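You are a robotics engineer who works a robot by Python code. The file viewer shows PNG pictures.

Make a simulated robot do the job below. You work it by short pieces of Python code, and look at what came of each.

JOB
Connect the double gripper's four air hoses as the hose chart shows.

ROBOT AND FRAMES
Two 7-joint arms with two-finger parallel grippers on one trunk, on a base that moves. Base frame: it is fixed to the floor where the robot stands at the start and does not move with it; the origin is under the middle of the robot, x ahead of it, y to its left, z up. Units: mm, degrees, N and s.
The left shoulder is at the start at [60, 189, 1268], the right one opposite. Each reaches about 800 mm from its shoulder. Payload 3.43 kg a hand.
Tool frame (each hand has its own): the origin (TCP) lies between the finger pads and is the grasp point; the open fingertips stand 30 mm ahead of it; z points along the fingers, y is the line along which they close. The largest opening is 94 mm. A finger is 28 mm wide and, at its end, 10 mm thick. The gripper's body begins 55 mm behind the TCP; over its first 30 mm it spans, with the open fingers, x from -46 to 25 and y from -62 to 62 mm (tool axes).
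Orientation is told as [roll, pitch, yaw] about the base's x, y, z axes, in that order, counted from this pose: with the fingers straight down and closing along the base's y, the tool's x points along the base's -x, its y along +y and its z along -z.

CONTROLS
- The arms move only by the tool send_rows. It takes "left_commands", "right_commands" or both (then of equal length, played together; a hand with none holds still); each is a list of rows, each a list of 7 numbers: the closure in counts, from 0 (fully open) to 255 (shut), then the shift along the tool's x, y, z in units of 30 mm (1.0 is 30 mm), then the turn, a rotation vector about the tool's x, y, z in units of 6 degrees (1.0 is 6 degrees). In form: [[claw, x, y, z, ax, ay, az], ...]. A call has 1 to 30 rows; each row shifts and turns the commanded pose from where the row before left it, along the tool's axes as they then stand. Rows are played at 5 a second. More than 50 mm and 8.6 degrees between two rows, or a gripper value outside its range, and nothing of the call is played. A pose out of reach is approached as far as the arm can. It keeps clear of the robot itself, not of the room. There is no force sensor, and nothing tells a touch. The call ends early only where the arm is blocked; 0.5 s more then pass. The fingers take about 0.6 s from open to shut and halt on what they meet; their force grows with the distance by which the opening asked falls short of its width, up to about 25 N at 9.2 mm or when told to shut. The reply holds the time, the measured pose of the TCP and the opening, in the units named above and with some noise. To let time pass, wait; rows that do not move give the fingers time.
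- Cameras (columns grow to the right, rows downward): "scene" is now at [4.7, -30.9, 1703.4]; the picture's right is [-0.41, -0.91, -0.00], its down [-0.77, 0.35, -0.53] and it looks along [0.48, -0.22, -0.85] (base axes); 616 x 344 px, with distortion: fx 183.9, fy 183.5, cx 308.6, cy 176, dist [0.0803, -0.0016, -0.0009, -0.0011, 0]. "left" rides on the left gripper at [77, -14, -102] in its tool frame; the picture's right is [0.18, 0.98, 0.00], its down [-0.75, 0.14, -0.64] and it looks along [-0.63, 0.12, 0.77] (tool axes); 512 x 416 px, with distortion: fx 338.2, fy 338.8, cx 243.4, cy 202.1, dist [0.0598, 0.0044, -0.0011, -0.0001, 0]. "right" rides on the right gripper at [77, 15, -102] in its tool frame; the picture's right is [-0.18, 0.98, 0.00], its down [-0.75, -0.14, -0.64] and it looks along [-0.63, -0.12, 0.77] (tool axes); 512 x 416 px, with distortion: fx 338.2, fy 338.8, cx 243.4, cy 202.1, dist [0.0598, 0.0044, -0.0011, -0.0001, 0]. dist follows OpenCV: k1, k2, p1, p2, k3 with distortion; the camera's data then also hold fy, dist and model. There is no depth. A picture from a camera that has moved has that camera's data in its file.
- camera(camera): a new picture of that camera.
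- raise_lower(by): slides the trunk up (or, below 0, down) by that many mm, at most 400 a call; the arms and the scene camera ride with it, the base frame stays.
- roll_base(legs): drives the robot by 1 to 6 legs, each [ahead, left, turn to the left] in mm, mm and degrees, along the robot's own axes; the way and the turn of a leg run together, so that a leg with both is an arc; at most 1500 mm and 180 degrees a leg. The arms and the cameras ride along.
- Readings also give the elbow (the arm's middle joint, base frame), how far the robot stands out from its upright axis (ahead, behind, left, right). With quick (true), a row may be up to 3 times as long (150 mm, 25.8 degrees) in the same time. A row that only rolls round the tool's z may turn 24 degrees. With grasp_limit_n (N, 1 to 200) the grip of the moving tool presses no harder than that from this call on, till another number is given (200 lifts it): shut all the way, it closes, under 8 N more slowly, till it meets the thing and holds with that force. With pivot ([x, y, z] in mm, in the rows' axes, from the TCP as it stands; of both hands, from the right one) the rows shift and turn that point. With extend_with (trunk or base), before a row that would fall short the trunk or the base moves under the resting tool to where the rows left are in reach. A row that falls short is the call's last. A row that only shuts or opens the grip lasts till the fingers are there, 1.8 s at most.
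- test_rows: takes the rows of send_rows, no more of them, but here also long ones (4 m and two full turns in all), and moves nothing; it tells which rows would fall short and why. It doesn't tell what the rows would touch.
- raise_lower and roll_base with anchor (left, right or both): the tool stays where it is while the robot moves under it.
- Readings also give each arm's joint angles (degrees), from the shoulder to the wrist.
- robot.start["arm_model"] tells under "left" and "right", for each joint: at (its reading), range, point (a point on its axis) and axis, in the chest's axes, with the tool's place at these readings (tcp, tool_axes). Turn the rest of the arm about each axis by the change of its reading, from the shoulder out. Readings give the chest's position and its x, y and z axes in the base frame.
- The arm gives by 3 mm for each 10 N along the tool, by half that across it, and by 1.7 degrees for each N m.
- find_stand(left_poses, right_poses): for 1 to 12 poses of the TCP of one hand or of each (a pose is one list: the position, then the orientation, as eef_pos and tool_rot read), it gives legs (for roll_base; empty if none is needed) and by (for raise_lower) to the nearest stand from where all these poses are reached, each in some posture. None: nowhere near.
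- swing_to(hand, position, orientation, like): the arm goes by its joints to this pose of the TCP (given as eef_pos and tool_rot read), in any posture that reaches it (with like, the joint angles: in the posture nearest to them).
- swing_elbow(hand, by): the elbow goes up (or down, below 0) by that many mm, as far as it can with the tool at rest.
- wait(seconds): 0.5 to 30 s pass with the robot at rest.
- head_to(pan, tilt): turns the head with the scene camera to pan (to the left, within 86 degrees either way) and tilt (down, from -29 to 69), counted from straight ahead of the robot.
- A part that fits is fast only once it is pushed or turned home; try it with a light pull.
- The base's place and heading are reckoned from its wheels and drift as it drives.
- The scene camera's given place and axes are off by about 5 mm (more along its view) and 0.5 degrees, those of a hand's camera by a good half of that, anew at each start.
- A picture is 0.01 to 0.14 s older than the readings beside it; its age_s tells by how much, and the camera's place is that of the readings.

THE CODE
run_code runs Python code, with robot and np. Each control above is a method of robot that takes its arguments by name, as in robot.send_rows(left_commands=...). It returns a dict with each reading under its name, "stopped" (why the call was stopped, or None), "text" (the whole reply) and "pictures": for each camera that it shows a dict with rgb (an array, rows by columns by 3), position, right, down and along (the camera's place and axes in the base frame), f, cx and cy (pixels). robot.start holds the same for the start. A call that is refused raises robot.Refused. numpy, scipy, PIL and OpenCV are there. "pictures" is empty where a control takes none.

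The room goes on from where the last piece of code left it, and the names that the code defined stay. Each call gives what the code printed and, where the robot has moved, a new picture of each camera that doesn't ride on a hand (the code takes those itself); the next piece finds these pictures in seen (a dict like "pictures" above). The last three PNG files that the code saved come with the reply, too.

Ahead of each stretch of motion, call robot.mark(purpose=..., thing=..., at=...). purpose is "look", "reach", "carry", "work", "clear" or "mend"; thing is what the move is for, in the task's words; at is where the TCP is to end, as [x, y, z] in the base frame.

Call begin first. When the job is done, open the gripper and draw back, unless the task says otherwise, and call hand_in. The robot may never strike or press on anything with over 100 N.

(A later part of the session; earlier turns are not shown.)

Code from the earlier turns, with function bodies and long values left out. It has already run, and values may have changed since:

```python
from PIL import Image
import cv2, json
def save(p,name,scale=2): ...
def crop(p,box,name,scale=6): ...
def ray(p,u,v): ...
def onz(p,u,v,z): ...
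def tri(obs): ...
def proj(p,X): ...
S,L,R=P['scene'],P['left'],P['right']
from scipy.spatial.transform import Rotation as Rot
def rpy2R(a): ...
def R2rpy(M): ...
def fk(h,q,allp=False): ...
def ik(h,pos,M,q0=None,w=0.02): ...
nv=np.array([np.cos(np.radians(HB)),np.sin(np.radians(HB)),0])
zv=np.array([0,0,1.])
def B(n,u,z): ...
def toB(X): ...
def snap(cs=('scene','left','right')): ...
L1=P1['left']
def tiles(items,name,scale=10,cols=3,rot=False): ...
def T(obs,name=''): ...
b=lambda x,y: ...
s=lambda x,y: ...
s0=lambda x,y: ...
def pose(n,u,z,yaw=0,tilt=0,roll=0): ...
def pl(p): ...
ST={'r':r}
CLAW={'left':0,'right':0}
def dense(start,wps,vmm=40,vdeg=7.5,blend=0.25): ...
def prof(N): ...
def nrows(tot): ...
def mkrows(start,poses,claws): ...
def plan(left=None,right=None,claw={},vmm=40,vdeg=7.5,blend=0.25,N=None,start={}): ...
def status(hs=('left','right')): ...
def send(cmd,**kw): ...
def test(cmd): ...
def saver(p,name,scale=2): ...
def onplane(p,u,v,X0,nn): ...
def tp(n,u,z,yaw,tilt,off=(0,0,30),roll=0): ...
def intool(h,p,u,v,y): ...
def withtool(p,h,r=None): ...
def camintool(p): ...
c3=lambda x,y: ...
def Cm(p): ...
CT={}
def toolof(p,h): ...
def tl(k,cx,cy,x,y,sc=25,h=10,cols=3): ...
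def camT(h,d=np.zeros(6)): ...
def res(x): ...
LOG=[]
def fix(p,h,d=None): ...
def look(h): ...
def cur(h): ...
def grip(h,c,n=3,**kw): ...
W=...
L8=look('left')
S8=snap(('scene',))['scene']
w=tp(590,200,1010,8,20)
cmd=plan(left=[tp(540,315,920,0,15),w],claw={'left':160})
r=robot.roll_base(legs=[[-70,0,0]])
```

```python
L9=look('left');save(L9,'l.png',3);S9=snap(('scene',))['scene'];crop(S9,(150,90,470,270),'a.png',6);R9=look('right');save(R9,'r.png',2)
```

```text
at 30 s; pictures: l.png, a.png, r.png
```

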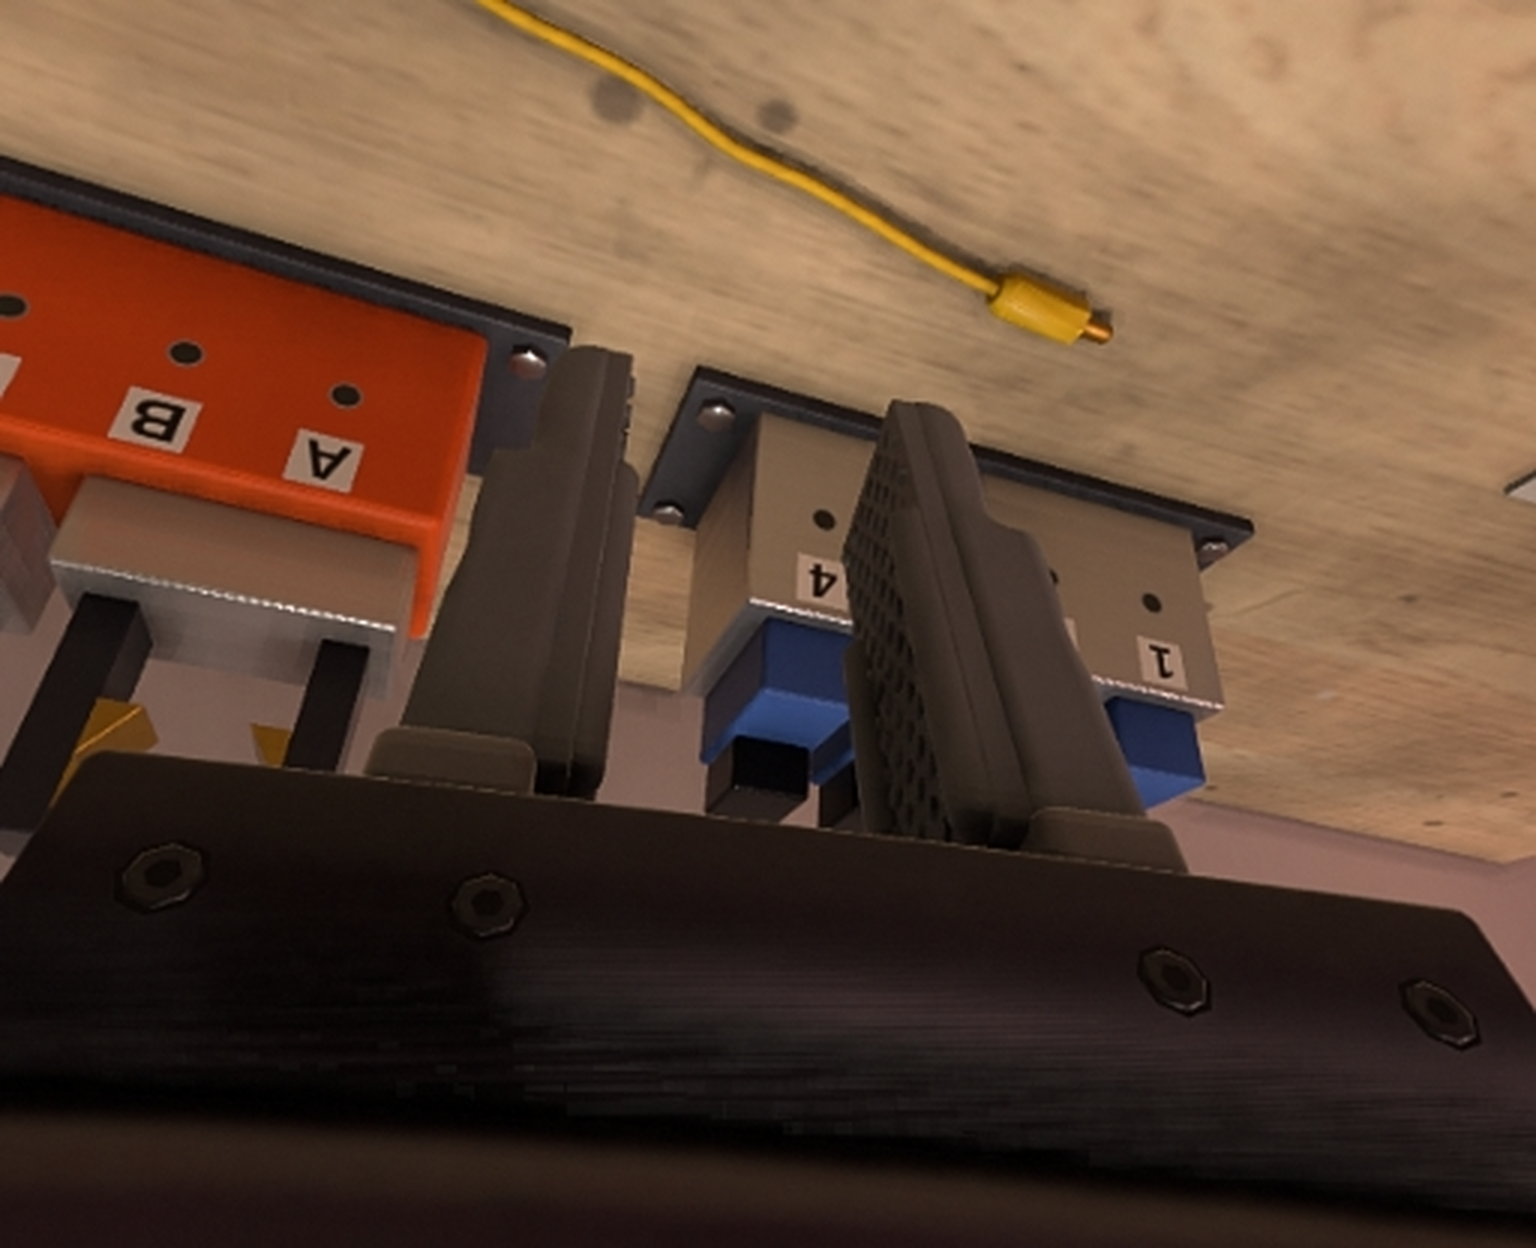

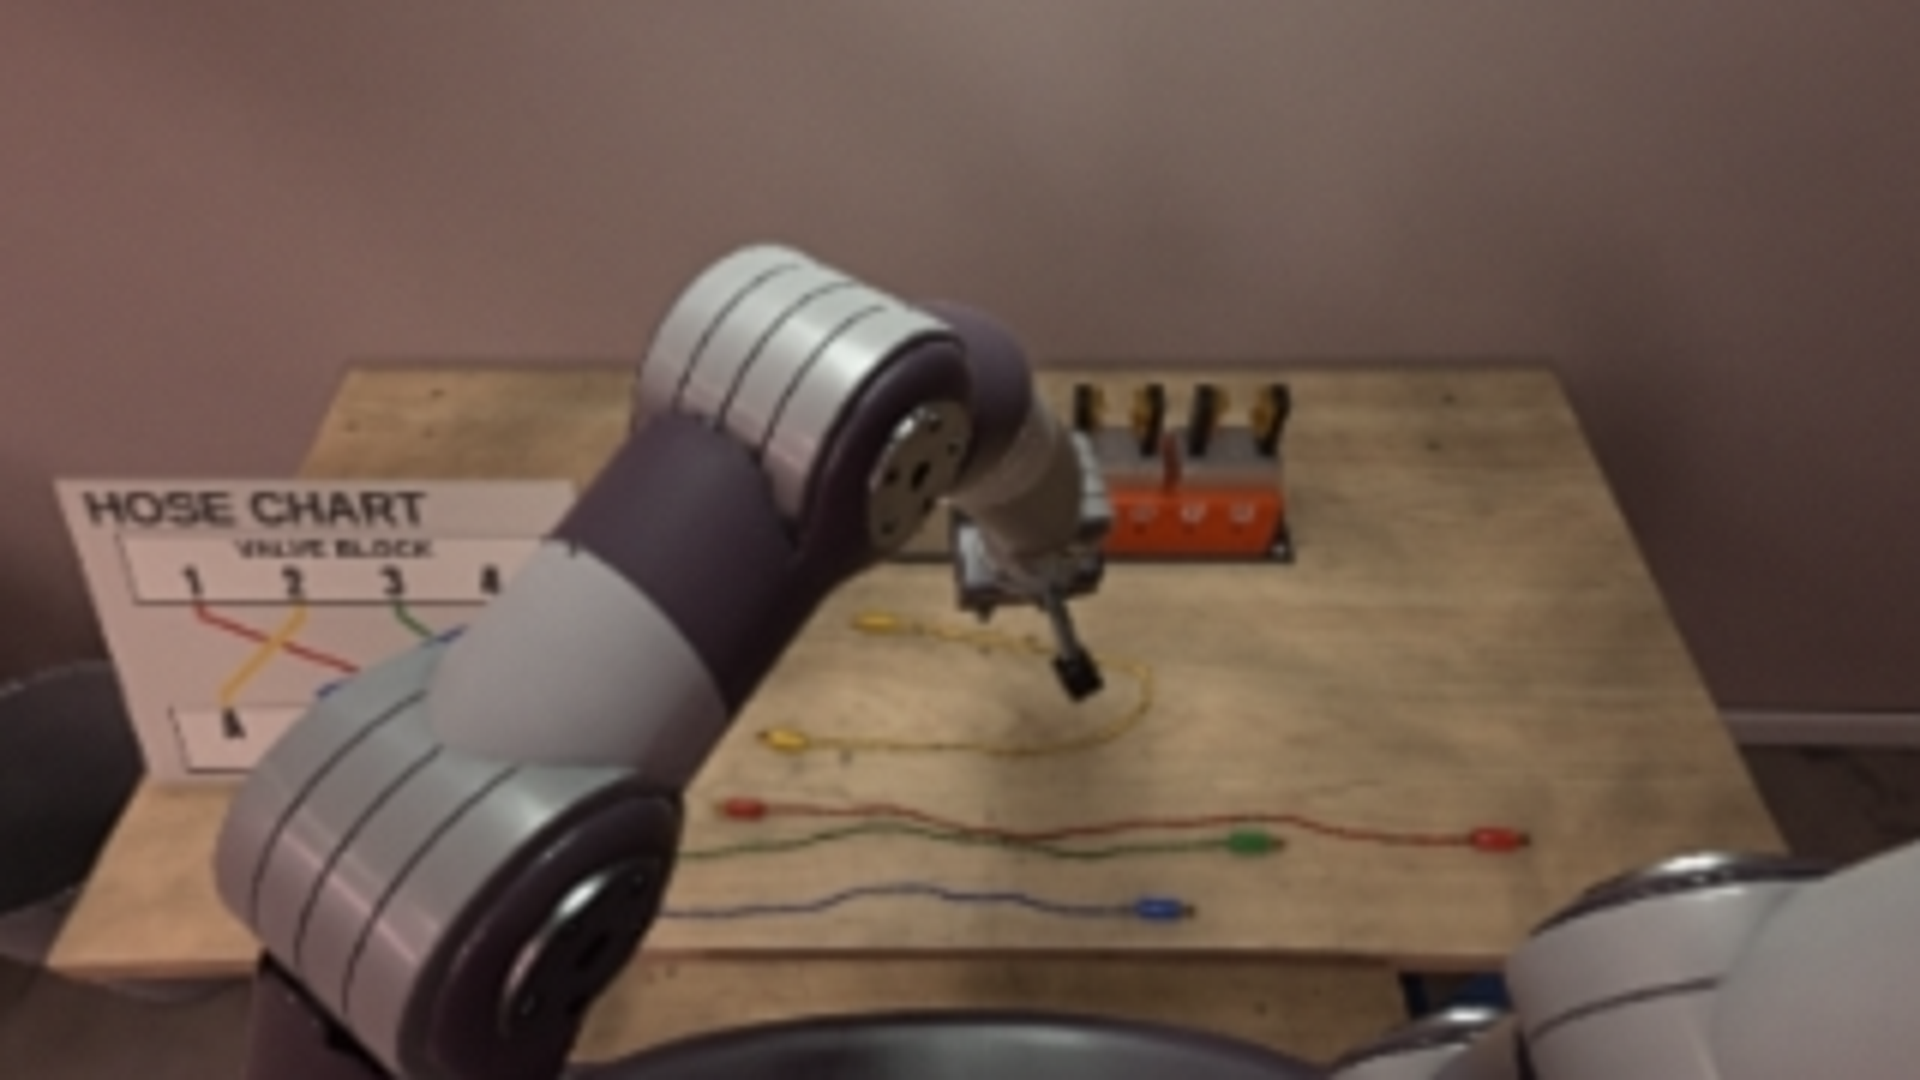

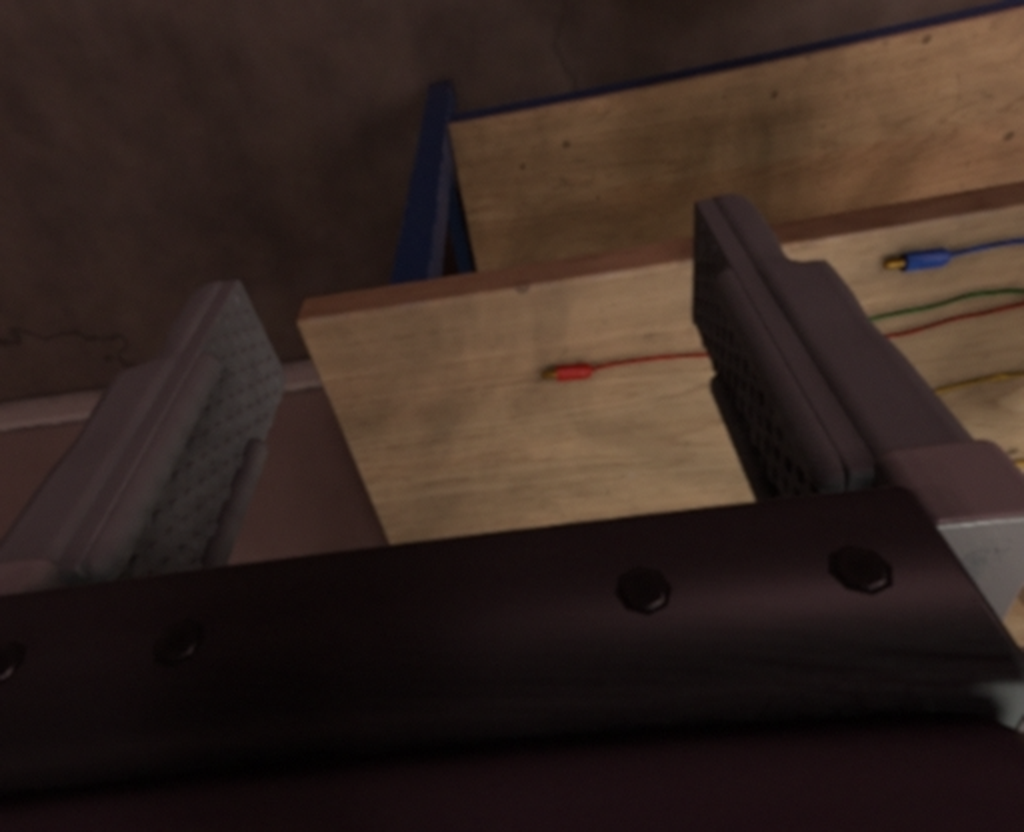

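```python
ZT=850
L1c=fix(L1,'left')
def blob(p,u,v,h=7):
    """centre of a dark port hole near (u,v)"""
    g=np.asarray(p['rgb']).astype(float).max(2);u0,v0=int(round(u)),int(round(v))
    for it in range(2):
        w=g[v0-h:v0+h+1,u0-h:u0+h+1];bg=np.median(np.r_[w[0],w[-1],w[:,0],w[:,-1]]);lo=np.percentile(w,3)
        m=np.clip((bg-w)/(bg-lo)-.15,0,.7)
        yy,xx=np.mgrid[-h:h+1,-h:h+1];c=np.array([u0+(m*xx).sum()/m.sum(),v0+(m*yy).sum()/m.sum()]);u0,v0=int(round(c[0])),int(round(c[1]))
    return c
OB={k:[] for k in '1234ABCD'}
for k,xy in {'1':(1458,379),'2':(1298,356),'3':(1137,333),'4':(975,310),'A':(360,224),'B':(178,199)}.items(): OB[k].append((L1c,*blob(L1c,*b(*xy),h=4)))
for k,xy in {'1':(1151,603),'4':(824,519),'A':(346,395),'B':(186,353)}.items(): OB[k].append((L9,*blob(L9,*c3(*xy))))
for k in '14AB': T(OB[k],k)
T([(L1c,*b(822,202)),(L9,*c3(716,413))],'screw');T([(L1c,*b(875,408)),(L9,*c3(750,600))],'vb top corner');T([(L1c,*b(905,512)),(L9,*c3(763,685))],'valve top corner')
T([(L1c,*b(435,481)),(L9,*c3(394,630))],'grey top corner');T([(L1c,*b(402,515)),(L9,*c3(368,647))],'jaw foot');T([(L1c,405/2,329/2),(L9,*c3(616,97))],'knot');T([(L1c,455/2,326/2),(L9,*c3(777,115))],'knot')
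for xy in [(992,290),(1083,322),(1110,332)]: print('short',toB(onz(L9,*c3(*xy),858)))
for xy in [(756,737),(787,739),(810,741),(875,622),(741,808)]: print('S',toB(onz(S9,*s(*xy),858)))
tiles([(L9,(350,104),30),(L9,(115,132),30),(L9,(275,173),30)],'a.png',10)
```

```text
1 [673.7  -8.1 899.1] [0.2, 0.2]
4 [670.4 124.5 900.3] [0.0, 0.0]
A [670.  282.1 898.7] [0.5, 0.5]
B [671.4 326.8 896.9] [0.5, 0.5]
screw [669.9 165.9 866.9] [0.1, 0.1]
vb top corner [669.5 149.9 939.5] [0.6, 0.6]
valve top corner [679.6 140.6 962.8] [0.5, 0.5]
grey top corner [684.2 252.3 966.5] [0.2, 0.2]
jaw foot [696.3 259.1 967.7] [0.3, 0.3]
knot [578.1 223.  852.8] [0.1, 0.1]
knot [569.  181.1 850.7] [0.2, 0.2]
short [595.3 101.4 858. ]
short [596.7  68.7 858. ]
short [597.4  58.6 858. ]
S [491.8 -16.4 858. ]
S [489.8   9.9 858. ]
S [487.8  29.4 858. ]
S [606.6  78.7 858. ]
S [429.  -21.2 858. ]
at 30 s; pictures: a.png
```

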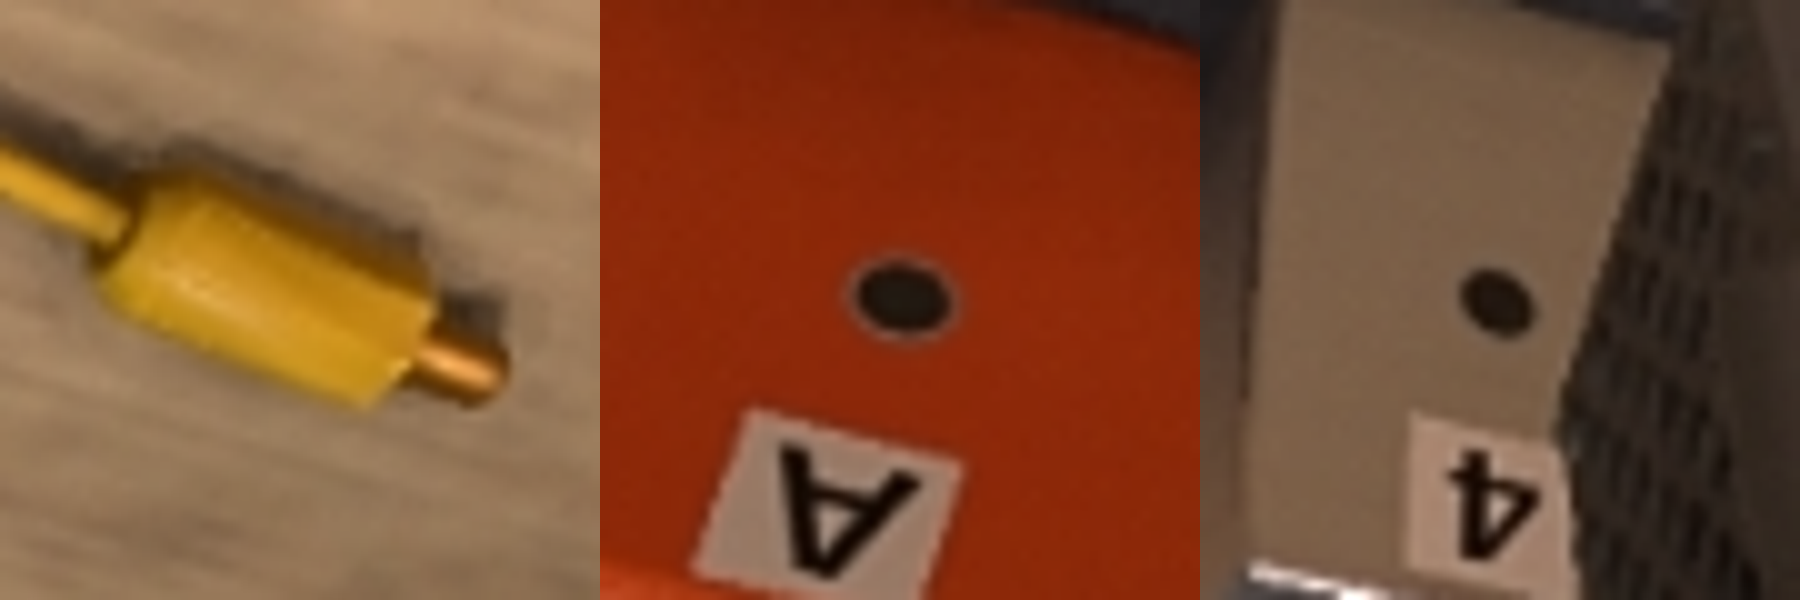

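```python
TILT=18
w=tp(480,18,905,86,TILT)
robot.mark(purpose="reach",thing="yellow air hose plug",at=[float(x) for x in tp(480,12,856,86,TILT)[0]])
cmd=plan(left=[tp(485,50,950,70,TILT),w],claw={'left':150});test(cmd);send(cmd)
```

```text
13 rows: every row is in reach
left [480.6  28.2 934.9] rpy [  0.2 -17.9  85.9] open 39.6 q [-18.9, 41.1, 42.4, 76.0, -36.1, 30.1, 137.7]
t 33.4 stopped None chest [  45.4  151.5 1267.5]
at 33 s; pictures: scene
```

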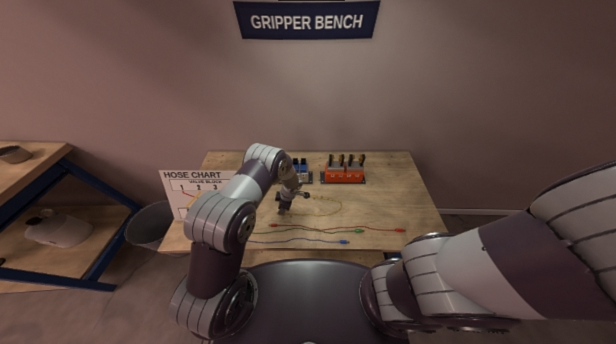

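```python
L10=look('left');save(L10,'l.png',3)
```

```text
at 33 s; pictures: l.png
```

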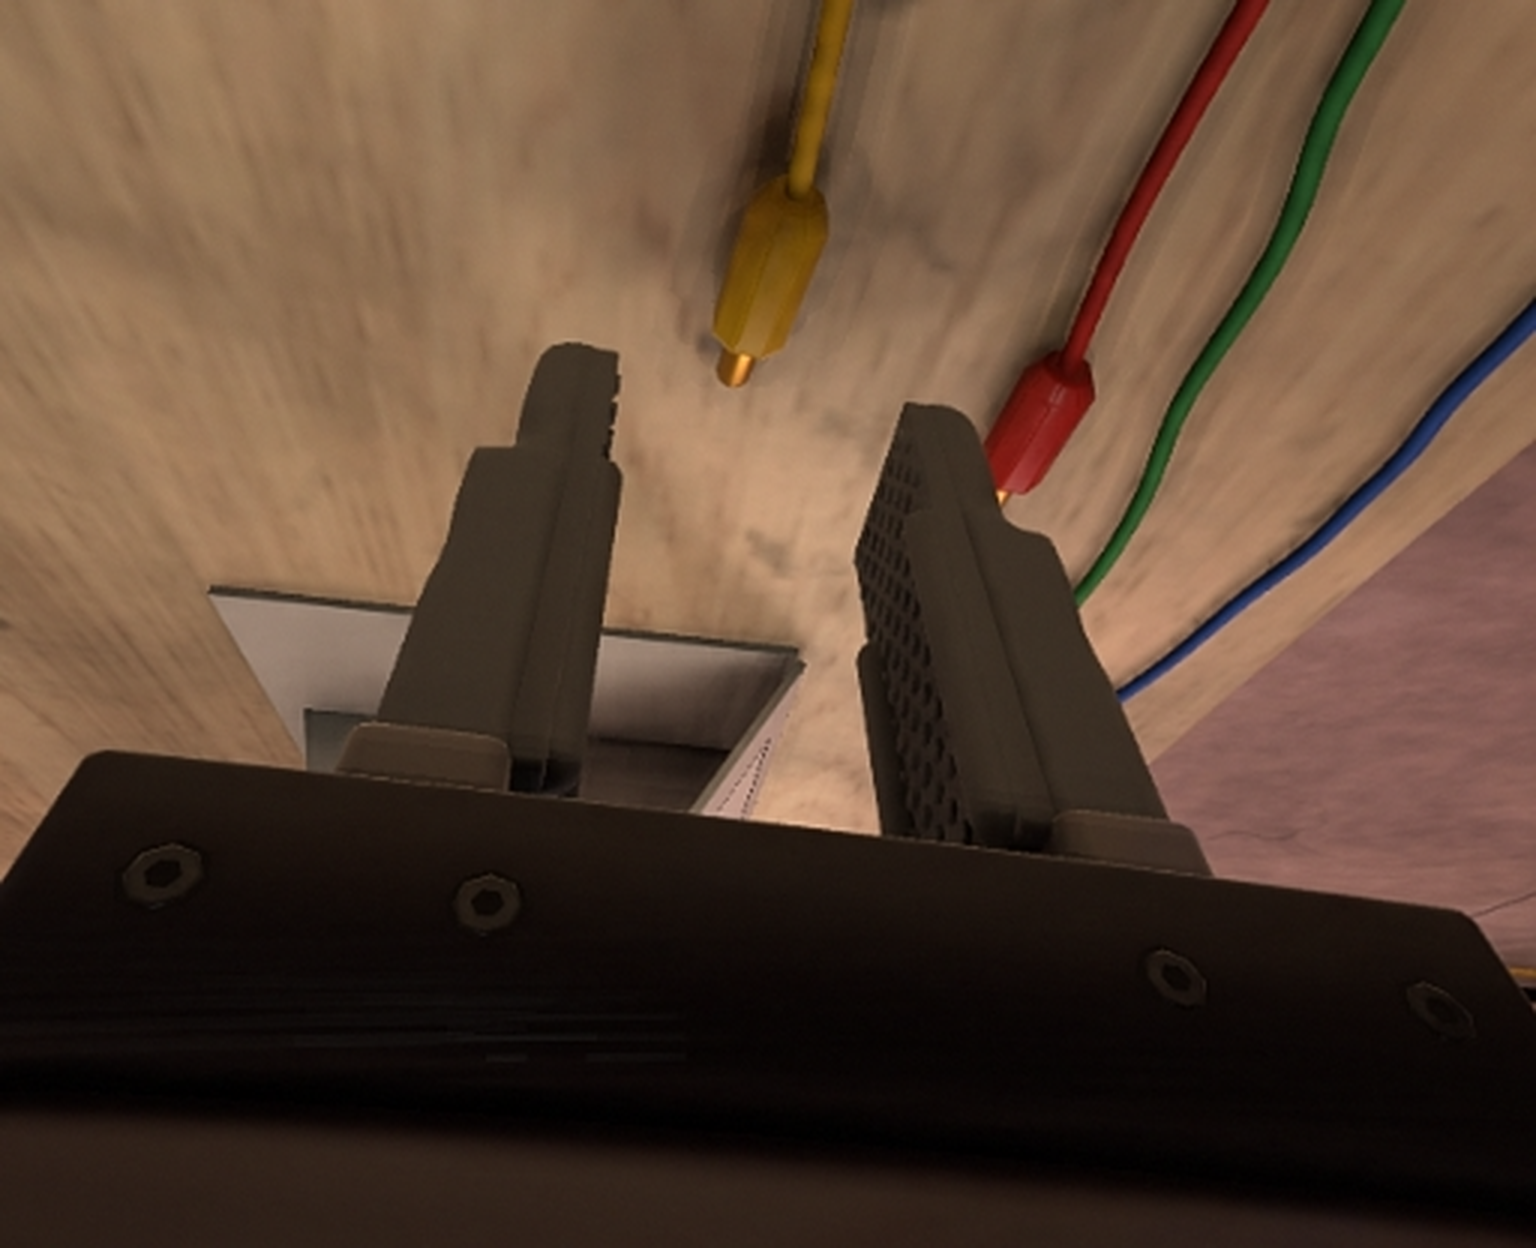

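```python
from scipy.optimize import minimize
from PIL import ImageDraw
DIM=dict(r=7.7,Lb=27.,Lt=5.,rt=4.5,rp=3.,Lp=13.)
def frame(a,up=zv):
    a=a/np.linalg.norm(a);y=np.cross(up,a);y/=np.linalg.norm(y);return a,y,np.cross(a,y)
def ring(X,a,d,r,n=24,ph=0,up=zv):
    a,y,z=frame(a,up);t=np.arange(n)*2*np.pi/n+ph
    return X+a*d+r*(np.outer(np.cos(t),y)+np.outer(np.sin(t),z))
def parts(X,a,D=None,ph=np.pi/8):
    D=D or DIM;R8=D['r']/np.cos(np.pi/8)
    body=[ring(X,a,0,R8,8,ph),ring(X,a,-D['Lb'],R8,8,ph),ring(X,a,-D['Lb']-D['Lt'],D['rt'],8,ph)]
    pin=[ring(X,a,0,D['rp']),ring(X,a,D['Lp']-.6,D['rp']),ring(X,a,D['Lp'],D['rp']-.6)]
    return body,pin
def hulls(p,X,a,D=None,ph=np.pi/8):
    return [cv2.convexHull(proj(p,np.vstack(r)).astype(np.float32))[:,0] for r in parts(X,a,D,ph)]
def overlay(p,c,h,sc,polys=(),pts=()):
    u,v=int(round(c[0])),int(round(c[1]))
    im=Image.fromarray(np.asarray(p['rgb']).astype(np.uint8)).crop((u-h,v-h,u+h,v+h)).resize((2*h*sc,2*h*sc),Image.BICUBIC)
    d=ImageDraw.Draw(im);f=lambda q:((q[0]-u+h+.5)*sc,(q[1]-v+h+.5)*sc)
    for P_ in polys: d.line([f(q) for q in list(P_)+[P_[0]]],fill=(0,255,255),width=1)
    for q in pts:
        x,y=f(q);d.line([(x-5,y),(x+5,y)],fill=(255,0,255));d.line([(x,y-5),(x,y+5)],fill=(255,0,255))
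    return im
def hcat(ims,name):
    o=Image.new('RGB',(sum(i.width for i in ims),max(i.height for i in ims)));x=0
    for i in ims:o.paste(i,(x,0));x+=i.width
    o.save(name)
def satmap(p):
    g=np.asarray(p['rgb']).astype(float)+4;s_=1-g.min(2)/g.max(2);return s_
from scipy.ndimage import map_coordinates,gaussian_filter
def edgescore(p,X,a,D=None,ph=np.pi/8,img=None,mask=None,dl=0.9):
    hb,hp=hulls(p,X,a,D,ph);sc=0
    back=proj(p,X-a*((D or DIM)['Lb']+(D or DIM)['Lt']+1))[0]
    for H,other,w in ((hb,hp,1),(hp,hb,1.5)):
        Hn=np.roll(H,-1,0);seg=np.linalg.norm(Hn-H,axis=1);cs=np.r_[0,np.cumsum(seg)];N=160 if w==1 else 70
        t=(np.arange(N)+.5)*cs[-1]/N;i=np.searchsorted(cs,t)-1;fr=((t-cs[i])/seg[i])[:,None];Q=H[i]*(1-fr)+Hn[i]*fr
        e=(Hn[i]-H[i])/seg[i][:,None];nrm=np.stack([e[:,1],-e[:,0]],1)
        if np.mean(np.sum((Q-H.mean(0))*nrm,1))<0:nrm=-nrm
        ok=np.clip(np.array([-cv2.pointPolygonTest(other,(float(x),float(y)),True) for x,y in Q]),0,1)
        if mask is not None: ok=ok*map_coordinates(mask,[Q[:,1],Q[:,0]],order=1)
        A=np.stack([map_coordinates(c,[(Q-dl*nrm)[:,1],(Q-dl*nrm)[:,0]],order=1)-map_coordinates(c,[(Q+dl*nrm)[:,1],(Q+dl*nrm)[:,0]],order=1) for c in img],1)
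        sc+=w*np.sum(ok*np.linalg.norm(A,axis=1))*cs[-1]/N
    return sc
def feat(p,sig=0.6):
    g=np.log(np.asarray(p['rgb']).astype(float)+12);m=g.mean(2)
    return [gaussian_filter(x,sig) for x in (g[...,0]-m,g[...,1]-m,g[...,2]-m,0.35*m)]
def dirB(yaw,pitch=0): 
    y=np.radians(yaw);q=np.radians(pitch);return B(np.cos(y)*np.cos(q),-np.sin(y)*np.cos(q),np.sin(q))
def fit_table(p,uv_back,uv_tip,D=None,z=None):
    D=D or DIM;z=z or ZT+D['r'];Xb=onz(p,*uv_back,z);Xt=onz(p,*uv_tip,z);a=toB(Xt-Xb);yaw=np.degrees(np.arctan2(-a[1],a[0]))
    X0=toB(Xb+(Xt-Xb)*(D['Lb']+D['Lt'])/(D['Lb']+D['Lt']+D['Lp']));x=np.array([X0[0],X0[1],yaw])
    for sig,dl in ((1.5,2),(0.6,.9)):
        im=feat(p,sig)
        x=minimize(lambda x:-edgescore(p,B(x[0],x[1],z),dirB(x[2]),D,img=im,dl=dl),x,method='Nelder-Mead',options=dict(initial_simplex=x+np.vstack([np.zeros(3),np.diag([1,1,3])]),xatol=.02,fatol=.01)).x
    return np.array([x[0],x[1],z]),x[2]
views=[(L10,c3(800,190),c3(733,376)),(L9,c3(992,290),c3(1108,332)),(fix(L,'left'),(151,67),(180,85))]
fits=[fit_table(*v) for v in views];print(fits)
ims=[feat(v[0]) for v in views];keys=list(DIM)
def obj(x):
    D=dict(zip(keys,x[:6]));return -sum(edgescore(v[0],B(x[6+3*i],x[7+3*i],ZT+D['r']),dirB(x[8+3*i]),D,img=ims[i]) for i,v in enumerate(views))
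x=np.r_[[DIM[k] for k in keys],np.concatenate([[f[0][0],f[0][1],f[1]] for f in fits])]
x=minimize(obj,x,method='Nelder-Mead',options=dict(initial_simplex=x+np.vstack([np.zeros(15),np.eye(15)*.6]),maxfev=1500,adaptive=True)).x
print(x);D=dict(zip(keys,x[:6]))
hcat([overlay(v[0],proj(v[0],B(x[6+3*i],x[7+3*i],858)-8*dirB(x[8+3*i]))[0],h,sc,hulls(v[0],B(x[6+3*i],x[7+3*i],ZT+D['r']),dirB(x[8+3*i]),D)) for (i,v),(h,sc) in zip(enumerate(views),[(42,9),(27,11),(20,14)])],'a.png')
```

```text
[(array([481.2,  -0.2, 857.7]), np.float64(84.27692799009901)), (array([598.5,  71.6, 857.7]), np.float64(88.51068748449917)), (array([418.2, -28.7, 857.7]), np.float64(89.53725430311945))]
[  6.6  24.5  17.2  -0.    3.3  13.  480.6  -1.5  81.3 598.9  70.6  84.3
 418.5 -28.1  87.6]
at 33 s; pictures: a.png
```

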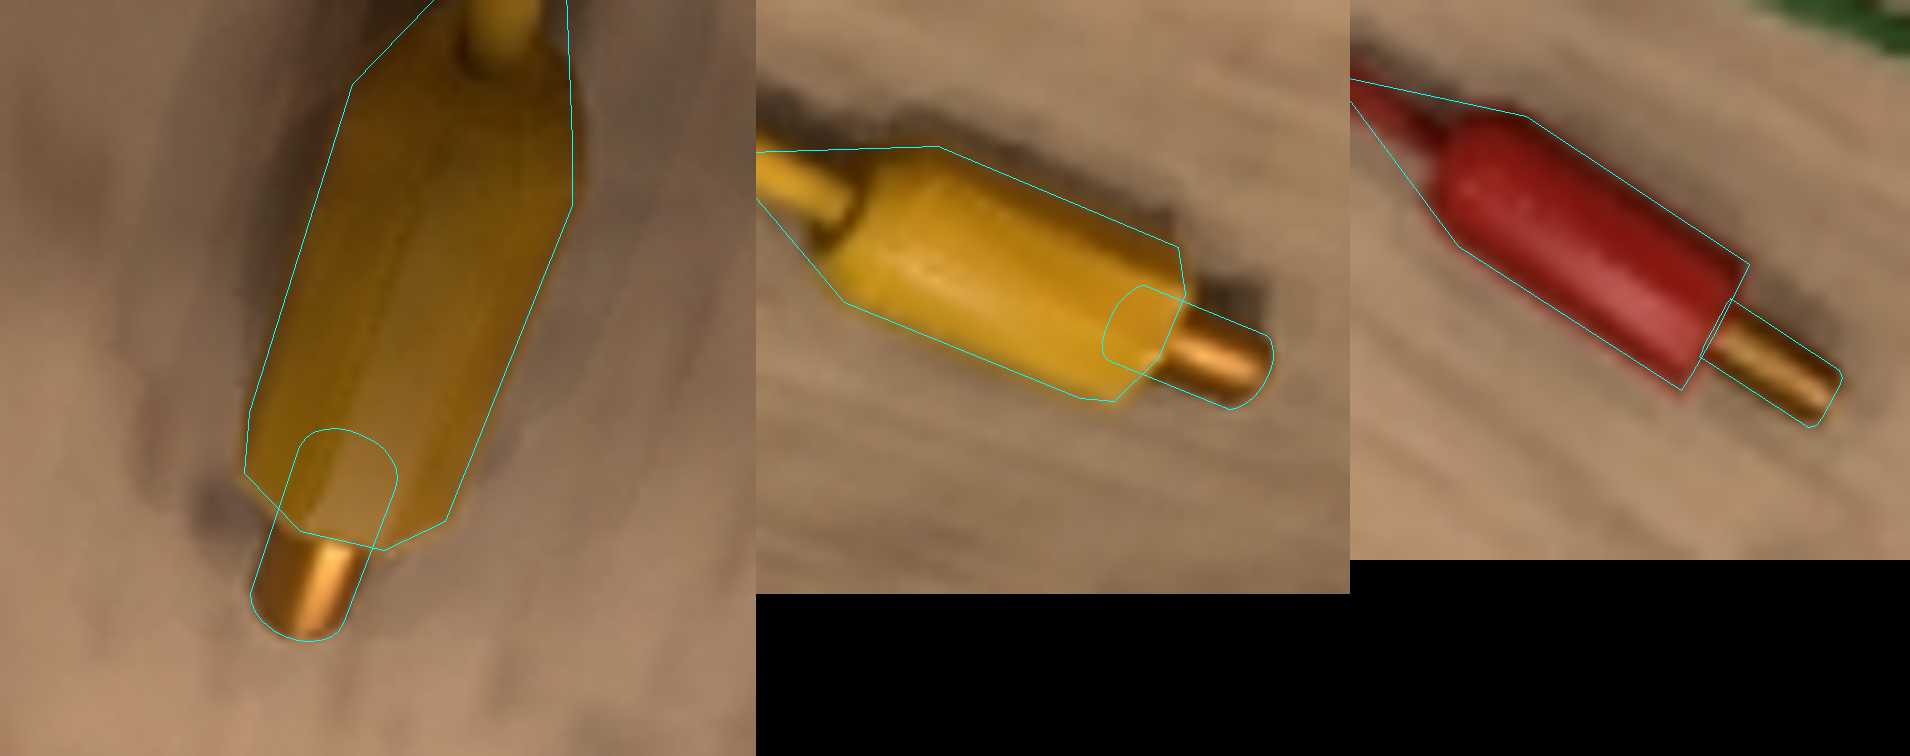

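```python
DIM.update(r=6.9,Lb=26.,Lt=5.,rt=4.,rp=3.1,Lp=13.)
X,yaw=fit_table(*views[0]);print(X,yaw)
hcat([overlay(v[0],proj(v[0],B(*f[0])-8*dirB(f[1]))[0],h,sc,hulls(v[0],B(*f[0]),dirB(f[1]))) for v,f,(h,sc) in zip(views,[fit_table(*v) for v in views],[(48,8),(27,11),(20,14)])],'a.png')
TILT=14;BACK=16.5
def gpose(X,yaw,dz=0):
    c=toB(B(*X)-BACK*dirB(yaw));return tp(c[0],c[1],ZT+0.8+14*np.sin(np.radians(TILT))+dz,yaw,TILT)
g=gpose(X,yaw)
robot.mark(purpose="reach",thing="yellow air hose plug",at=[float(x) for x in g[0]])
print('target',toB(g[0]))
send(plan(left=[gpose(X,yaw,22),g],vmm=20,blend=.1,claw={'left':175}))
L11=look('left');save(L11,'l.png',3)
```

```text
[480.7  -1.3 856.9] 81.84972548672945
target [477.3  22.3 883.3]
left [476.2  22.6 884.9] rpy [  0.3 -14.1  82.1] open 29.2 q [-16.6, 47.8, 44.7, 71.7, -38.5, 22.4, 135.2]
t 35.1 stopped None chest [  45.5  151.5 1267.4]
at 35 s; pictures: scene, a.png, l.png
```

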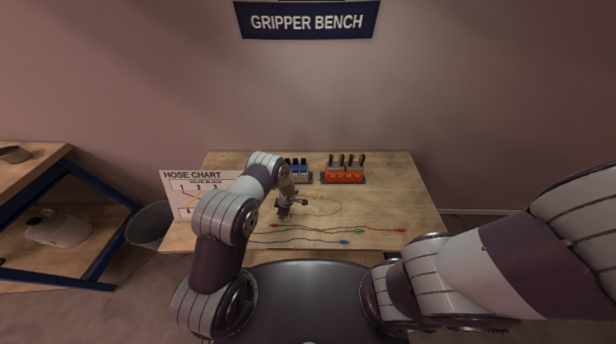

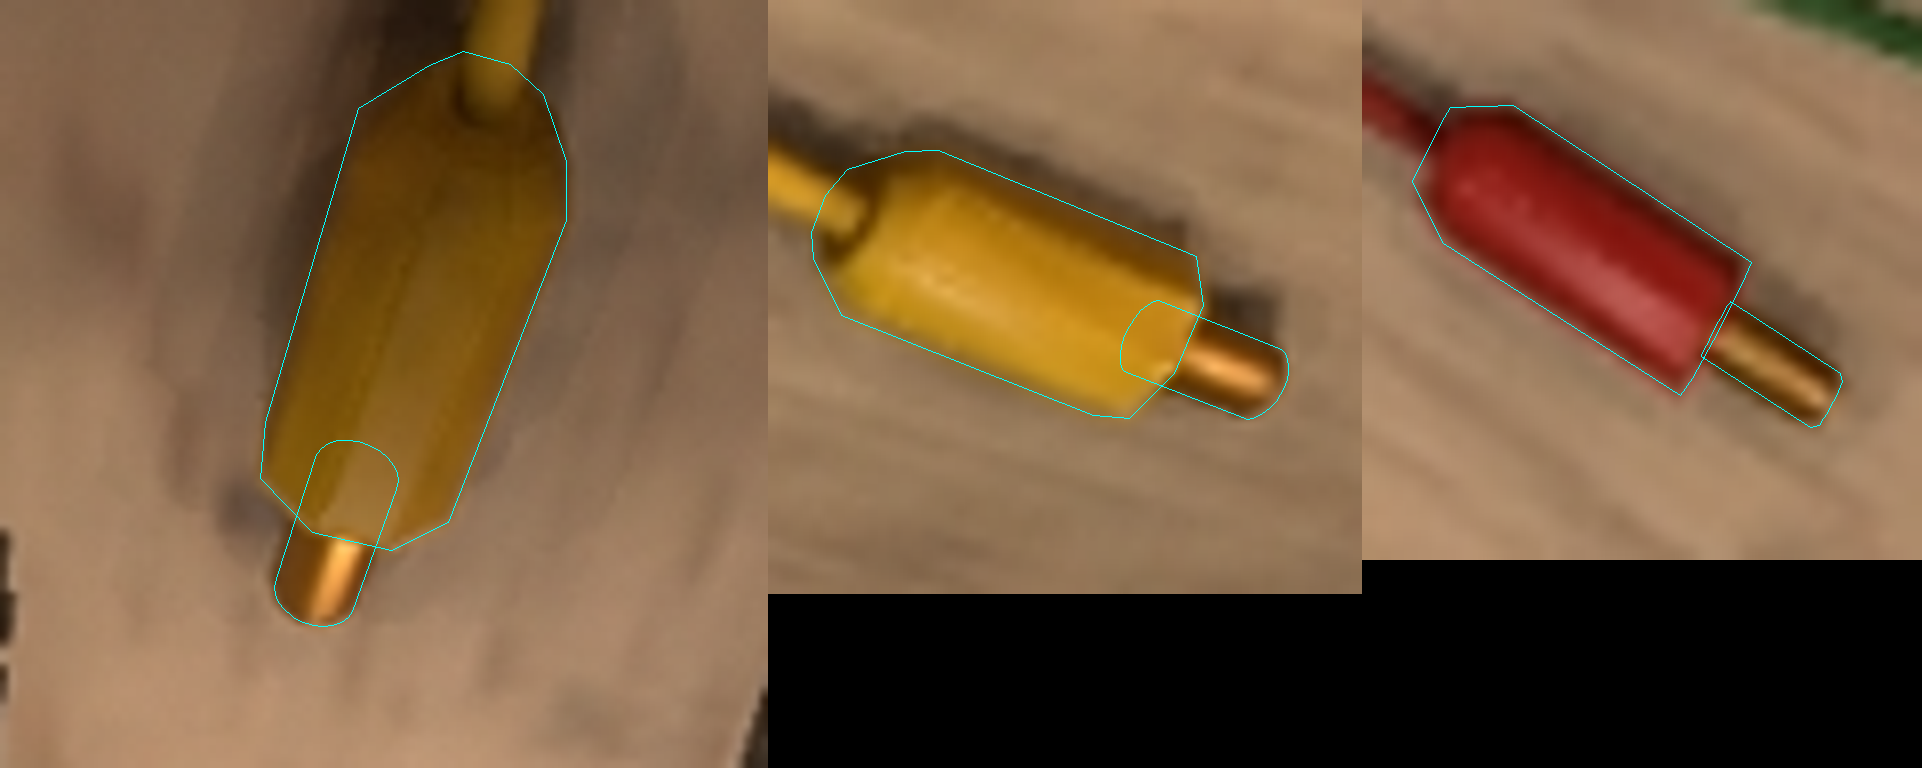

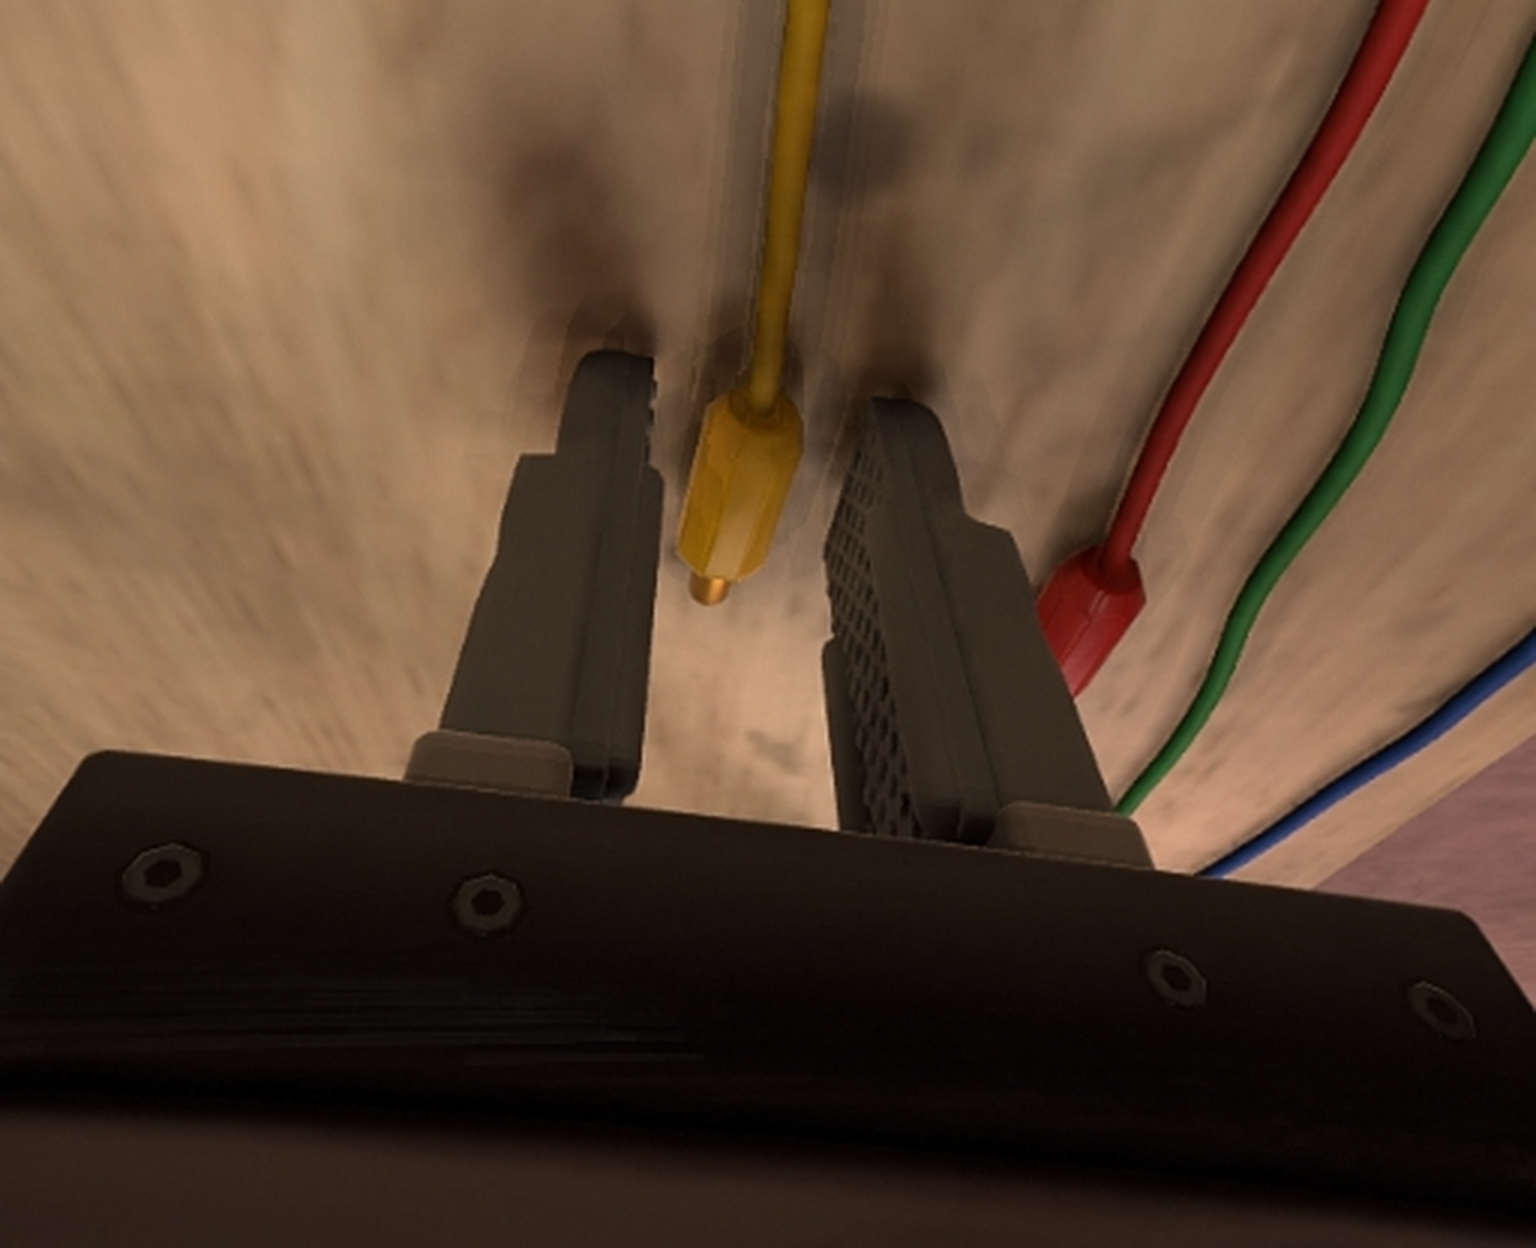

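```python
DIM.update(Lb=25.,Lt=4.5)
def nm(f,x,step,**k):
    x=np.array(x,float);return minimize(f,x,method='Nelder-Mead',options=dict(initial_simplex=x+np.vstack([np.zeros(len(x)),np.diag(step)]),xatol=.01,fatol=.005,**k)).x
L11=look('left')
print('reading',toB(ST['r']['left_eef_pos']),'cam',toB(L11['tp']))
f11=fit_table(L11,c3(763,410),c3(708,592));print(f11,fit_table(*views[0]))
i10,i11=feat(L10),feat(L11)
x=nm(lambda x:-edgescore(L10,B(*x[:3]),dirB(x[3]),img=i10)-edgescore(L11,B(*x[:3]),dirB(x[3]),img=i11),np.r_[X,yaw],[.5,.5,.5,1]);print(x)
hcat([overlay(p,proj(p,B(*x[:3])-8*dirB(x[3]))[0],48,9,hulls(p,B(*x[:3]),dirB(x[3]))) for p in (L10,L11)],'a.png')
T([(L10,*c3(768,548)),(L11,*c3(773,745))],'mark');
for h,p,r in LOG:
    if h=='left':
        M=rpy2R(r['left_tool_rot']);print(M.T@(p['position']-np.array(r['left_eef_pos'])), np.degrees(Rot.from_matrix((M.T@Cm(p))@CT['left'][1].T).as_rotvec()))
```

```text
reading [478.4  21.4 884. ] cam [476.2  22.6 884.9]
(array([479.9,  -2.6, 856.9]), np.float64(80.91640728754068)) (array([480.6,  -0.6, 856.9]), np.float64(81.59522233523161))
[480.4   1.6 859.9  81.8]
mark [466.8 -75.1 853.5] [0.3, 0.3]
[  78.   -13.5 -101.9] [-0.1 -0.  -0.1]
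[  79.2  -13.8 -100.7] [-0.2 -0.  -0.1]
[  77.2  -14.7 -102.3] [-0.3 -0.1 -0.2]
[  78.1  -15.1 -101.8] [-0.1  0.  -0.1]
[  78.8  -14.4 -101.3] [-0.2 -0.1  0. ]
[  78.8  -13.7 -101.9] [-0.2 -0.2 -0.1]
[  78.7  -13.1 -102.5] [-0.3 -0.1 -0.2]
[  78.7  -13.1 -102.5] [-0.3 -0.1 -0.2]
at 35 s; pictures: a.png
```

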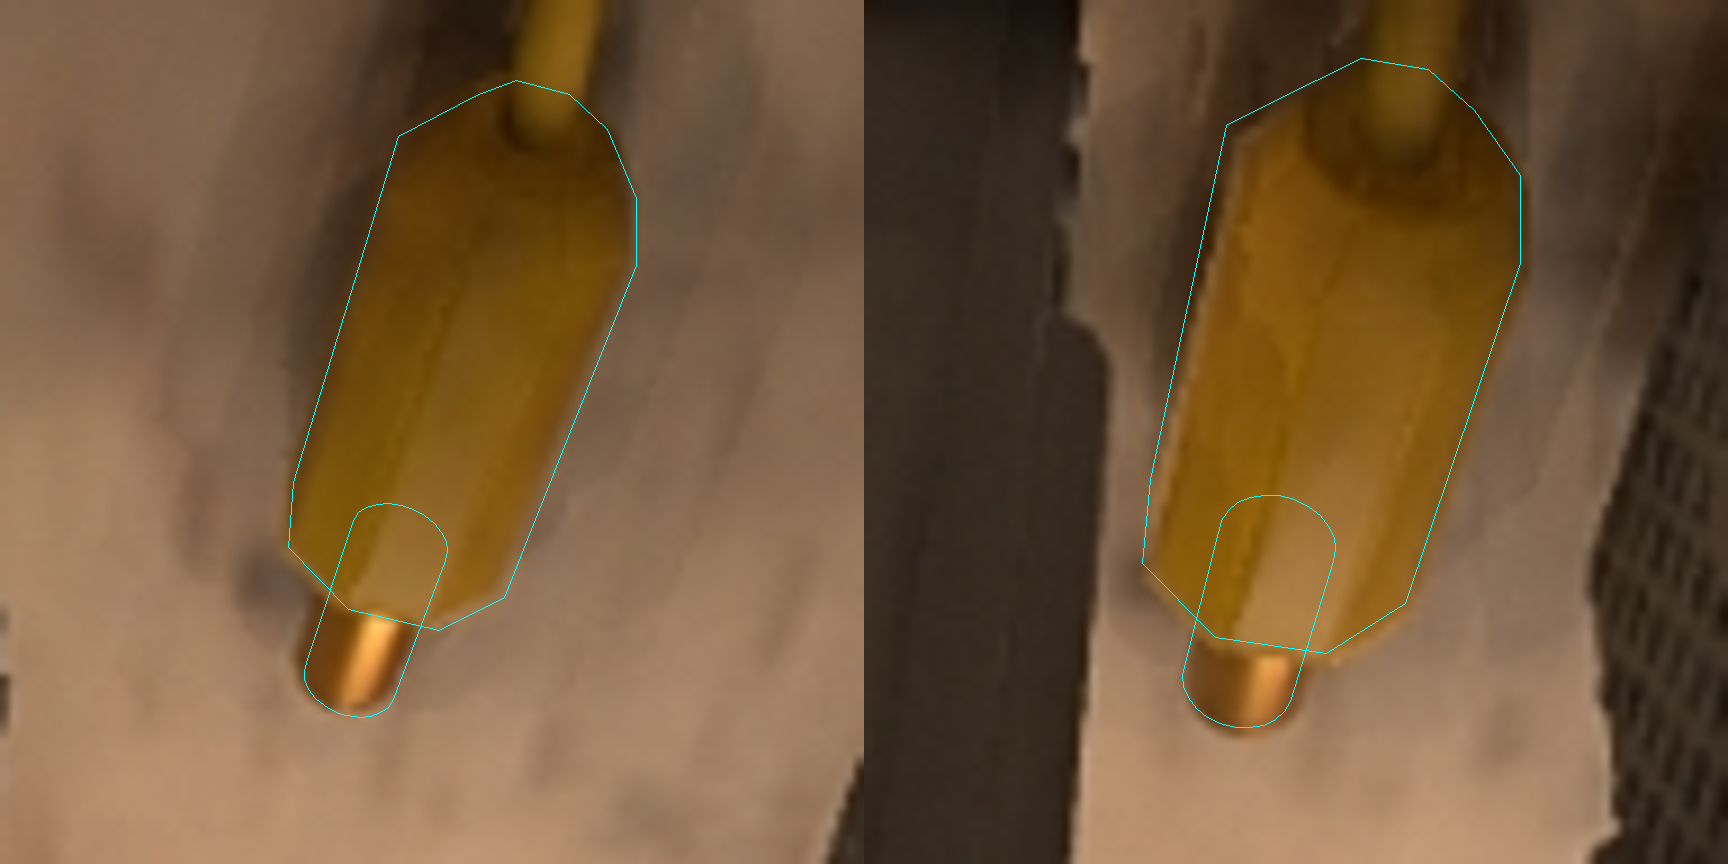

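```python
def rel(h,d,n=1,c=None):
    """rows for a shift d (base frame) in n equal steps"""
    M=cur(h)[1];v=M.T@np.array(d,float)/30/n
    return [[float(CLAW[h] if c is None else c)]+[float(x) for x in v]+[0,0,0]]*n
send({'left_commands':rel('left',[0,0,-1.0],1)+[[255,0,0,0,0,0,0]]})
```

```text
left [476.   22.8 884.7] rpy [  0.2 -14.1  82.1] open 13.2 q [-16.6, 47.9, 44.7, 71.6, -38.6, 22.4, 135.3]
t 35.8 stopped None chest [  45.   151.7 1267.5]
at 36 s; pictures: scene
```

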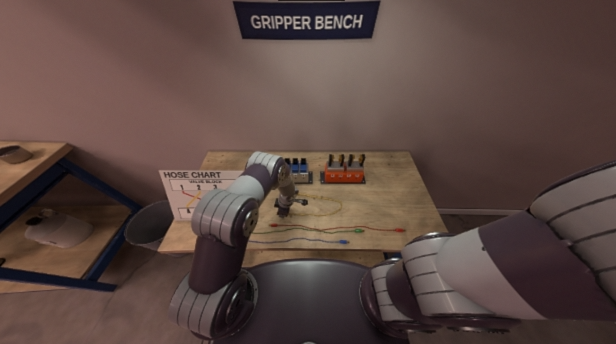

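```python
L12=look('left');save(L12,'l.png',3);print(toB(L12['tp']),toB(ST['r']['left_eef_pos']))
```

```text
[476.   22.8 884.7] [478.1  21.6 883.9]
at 36 s; pictures: l.png
```

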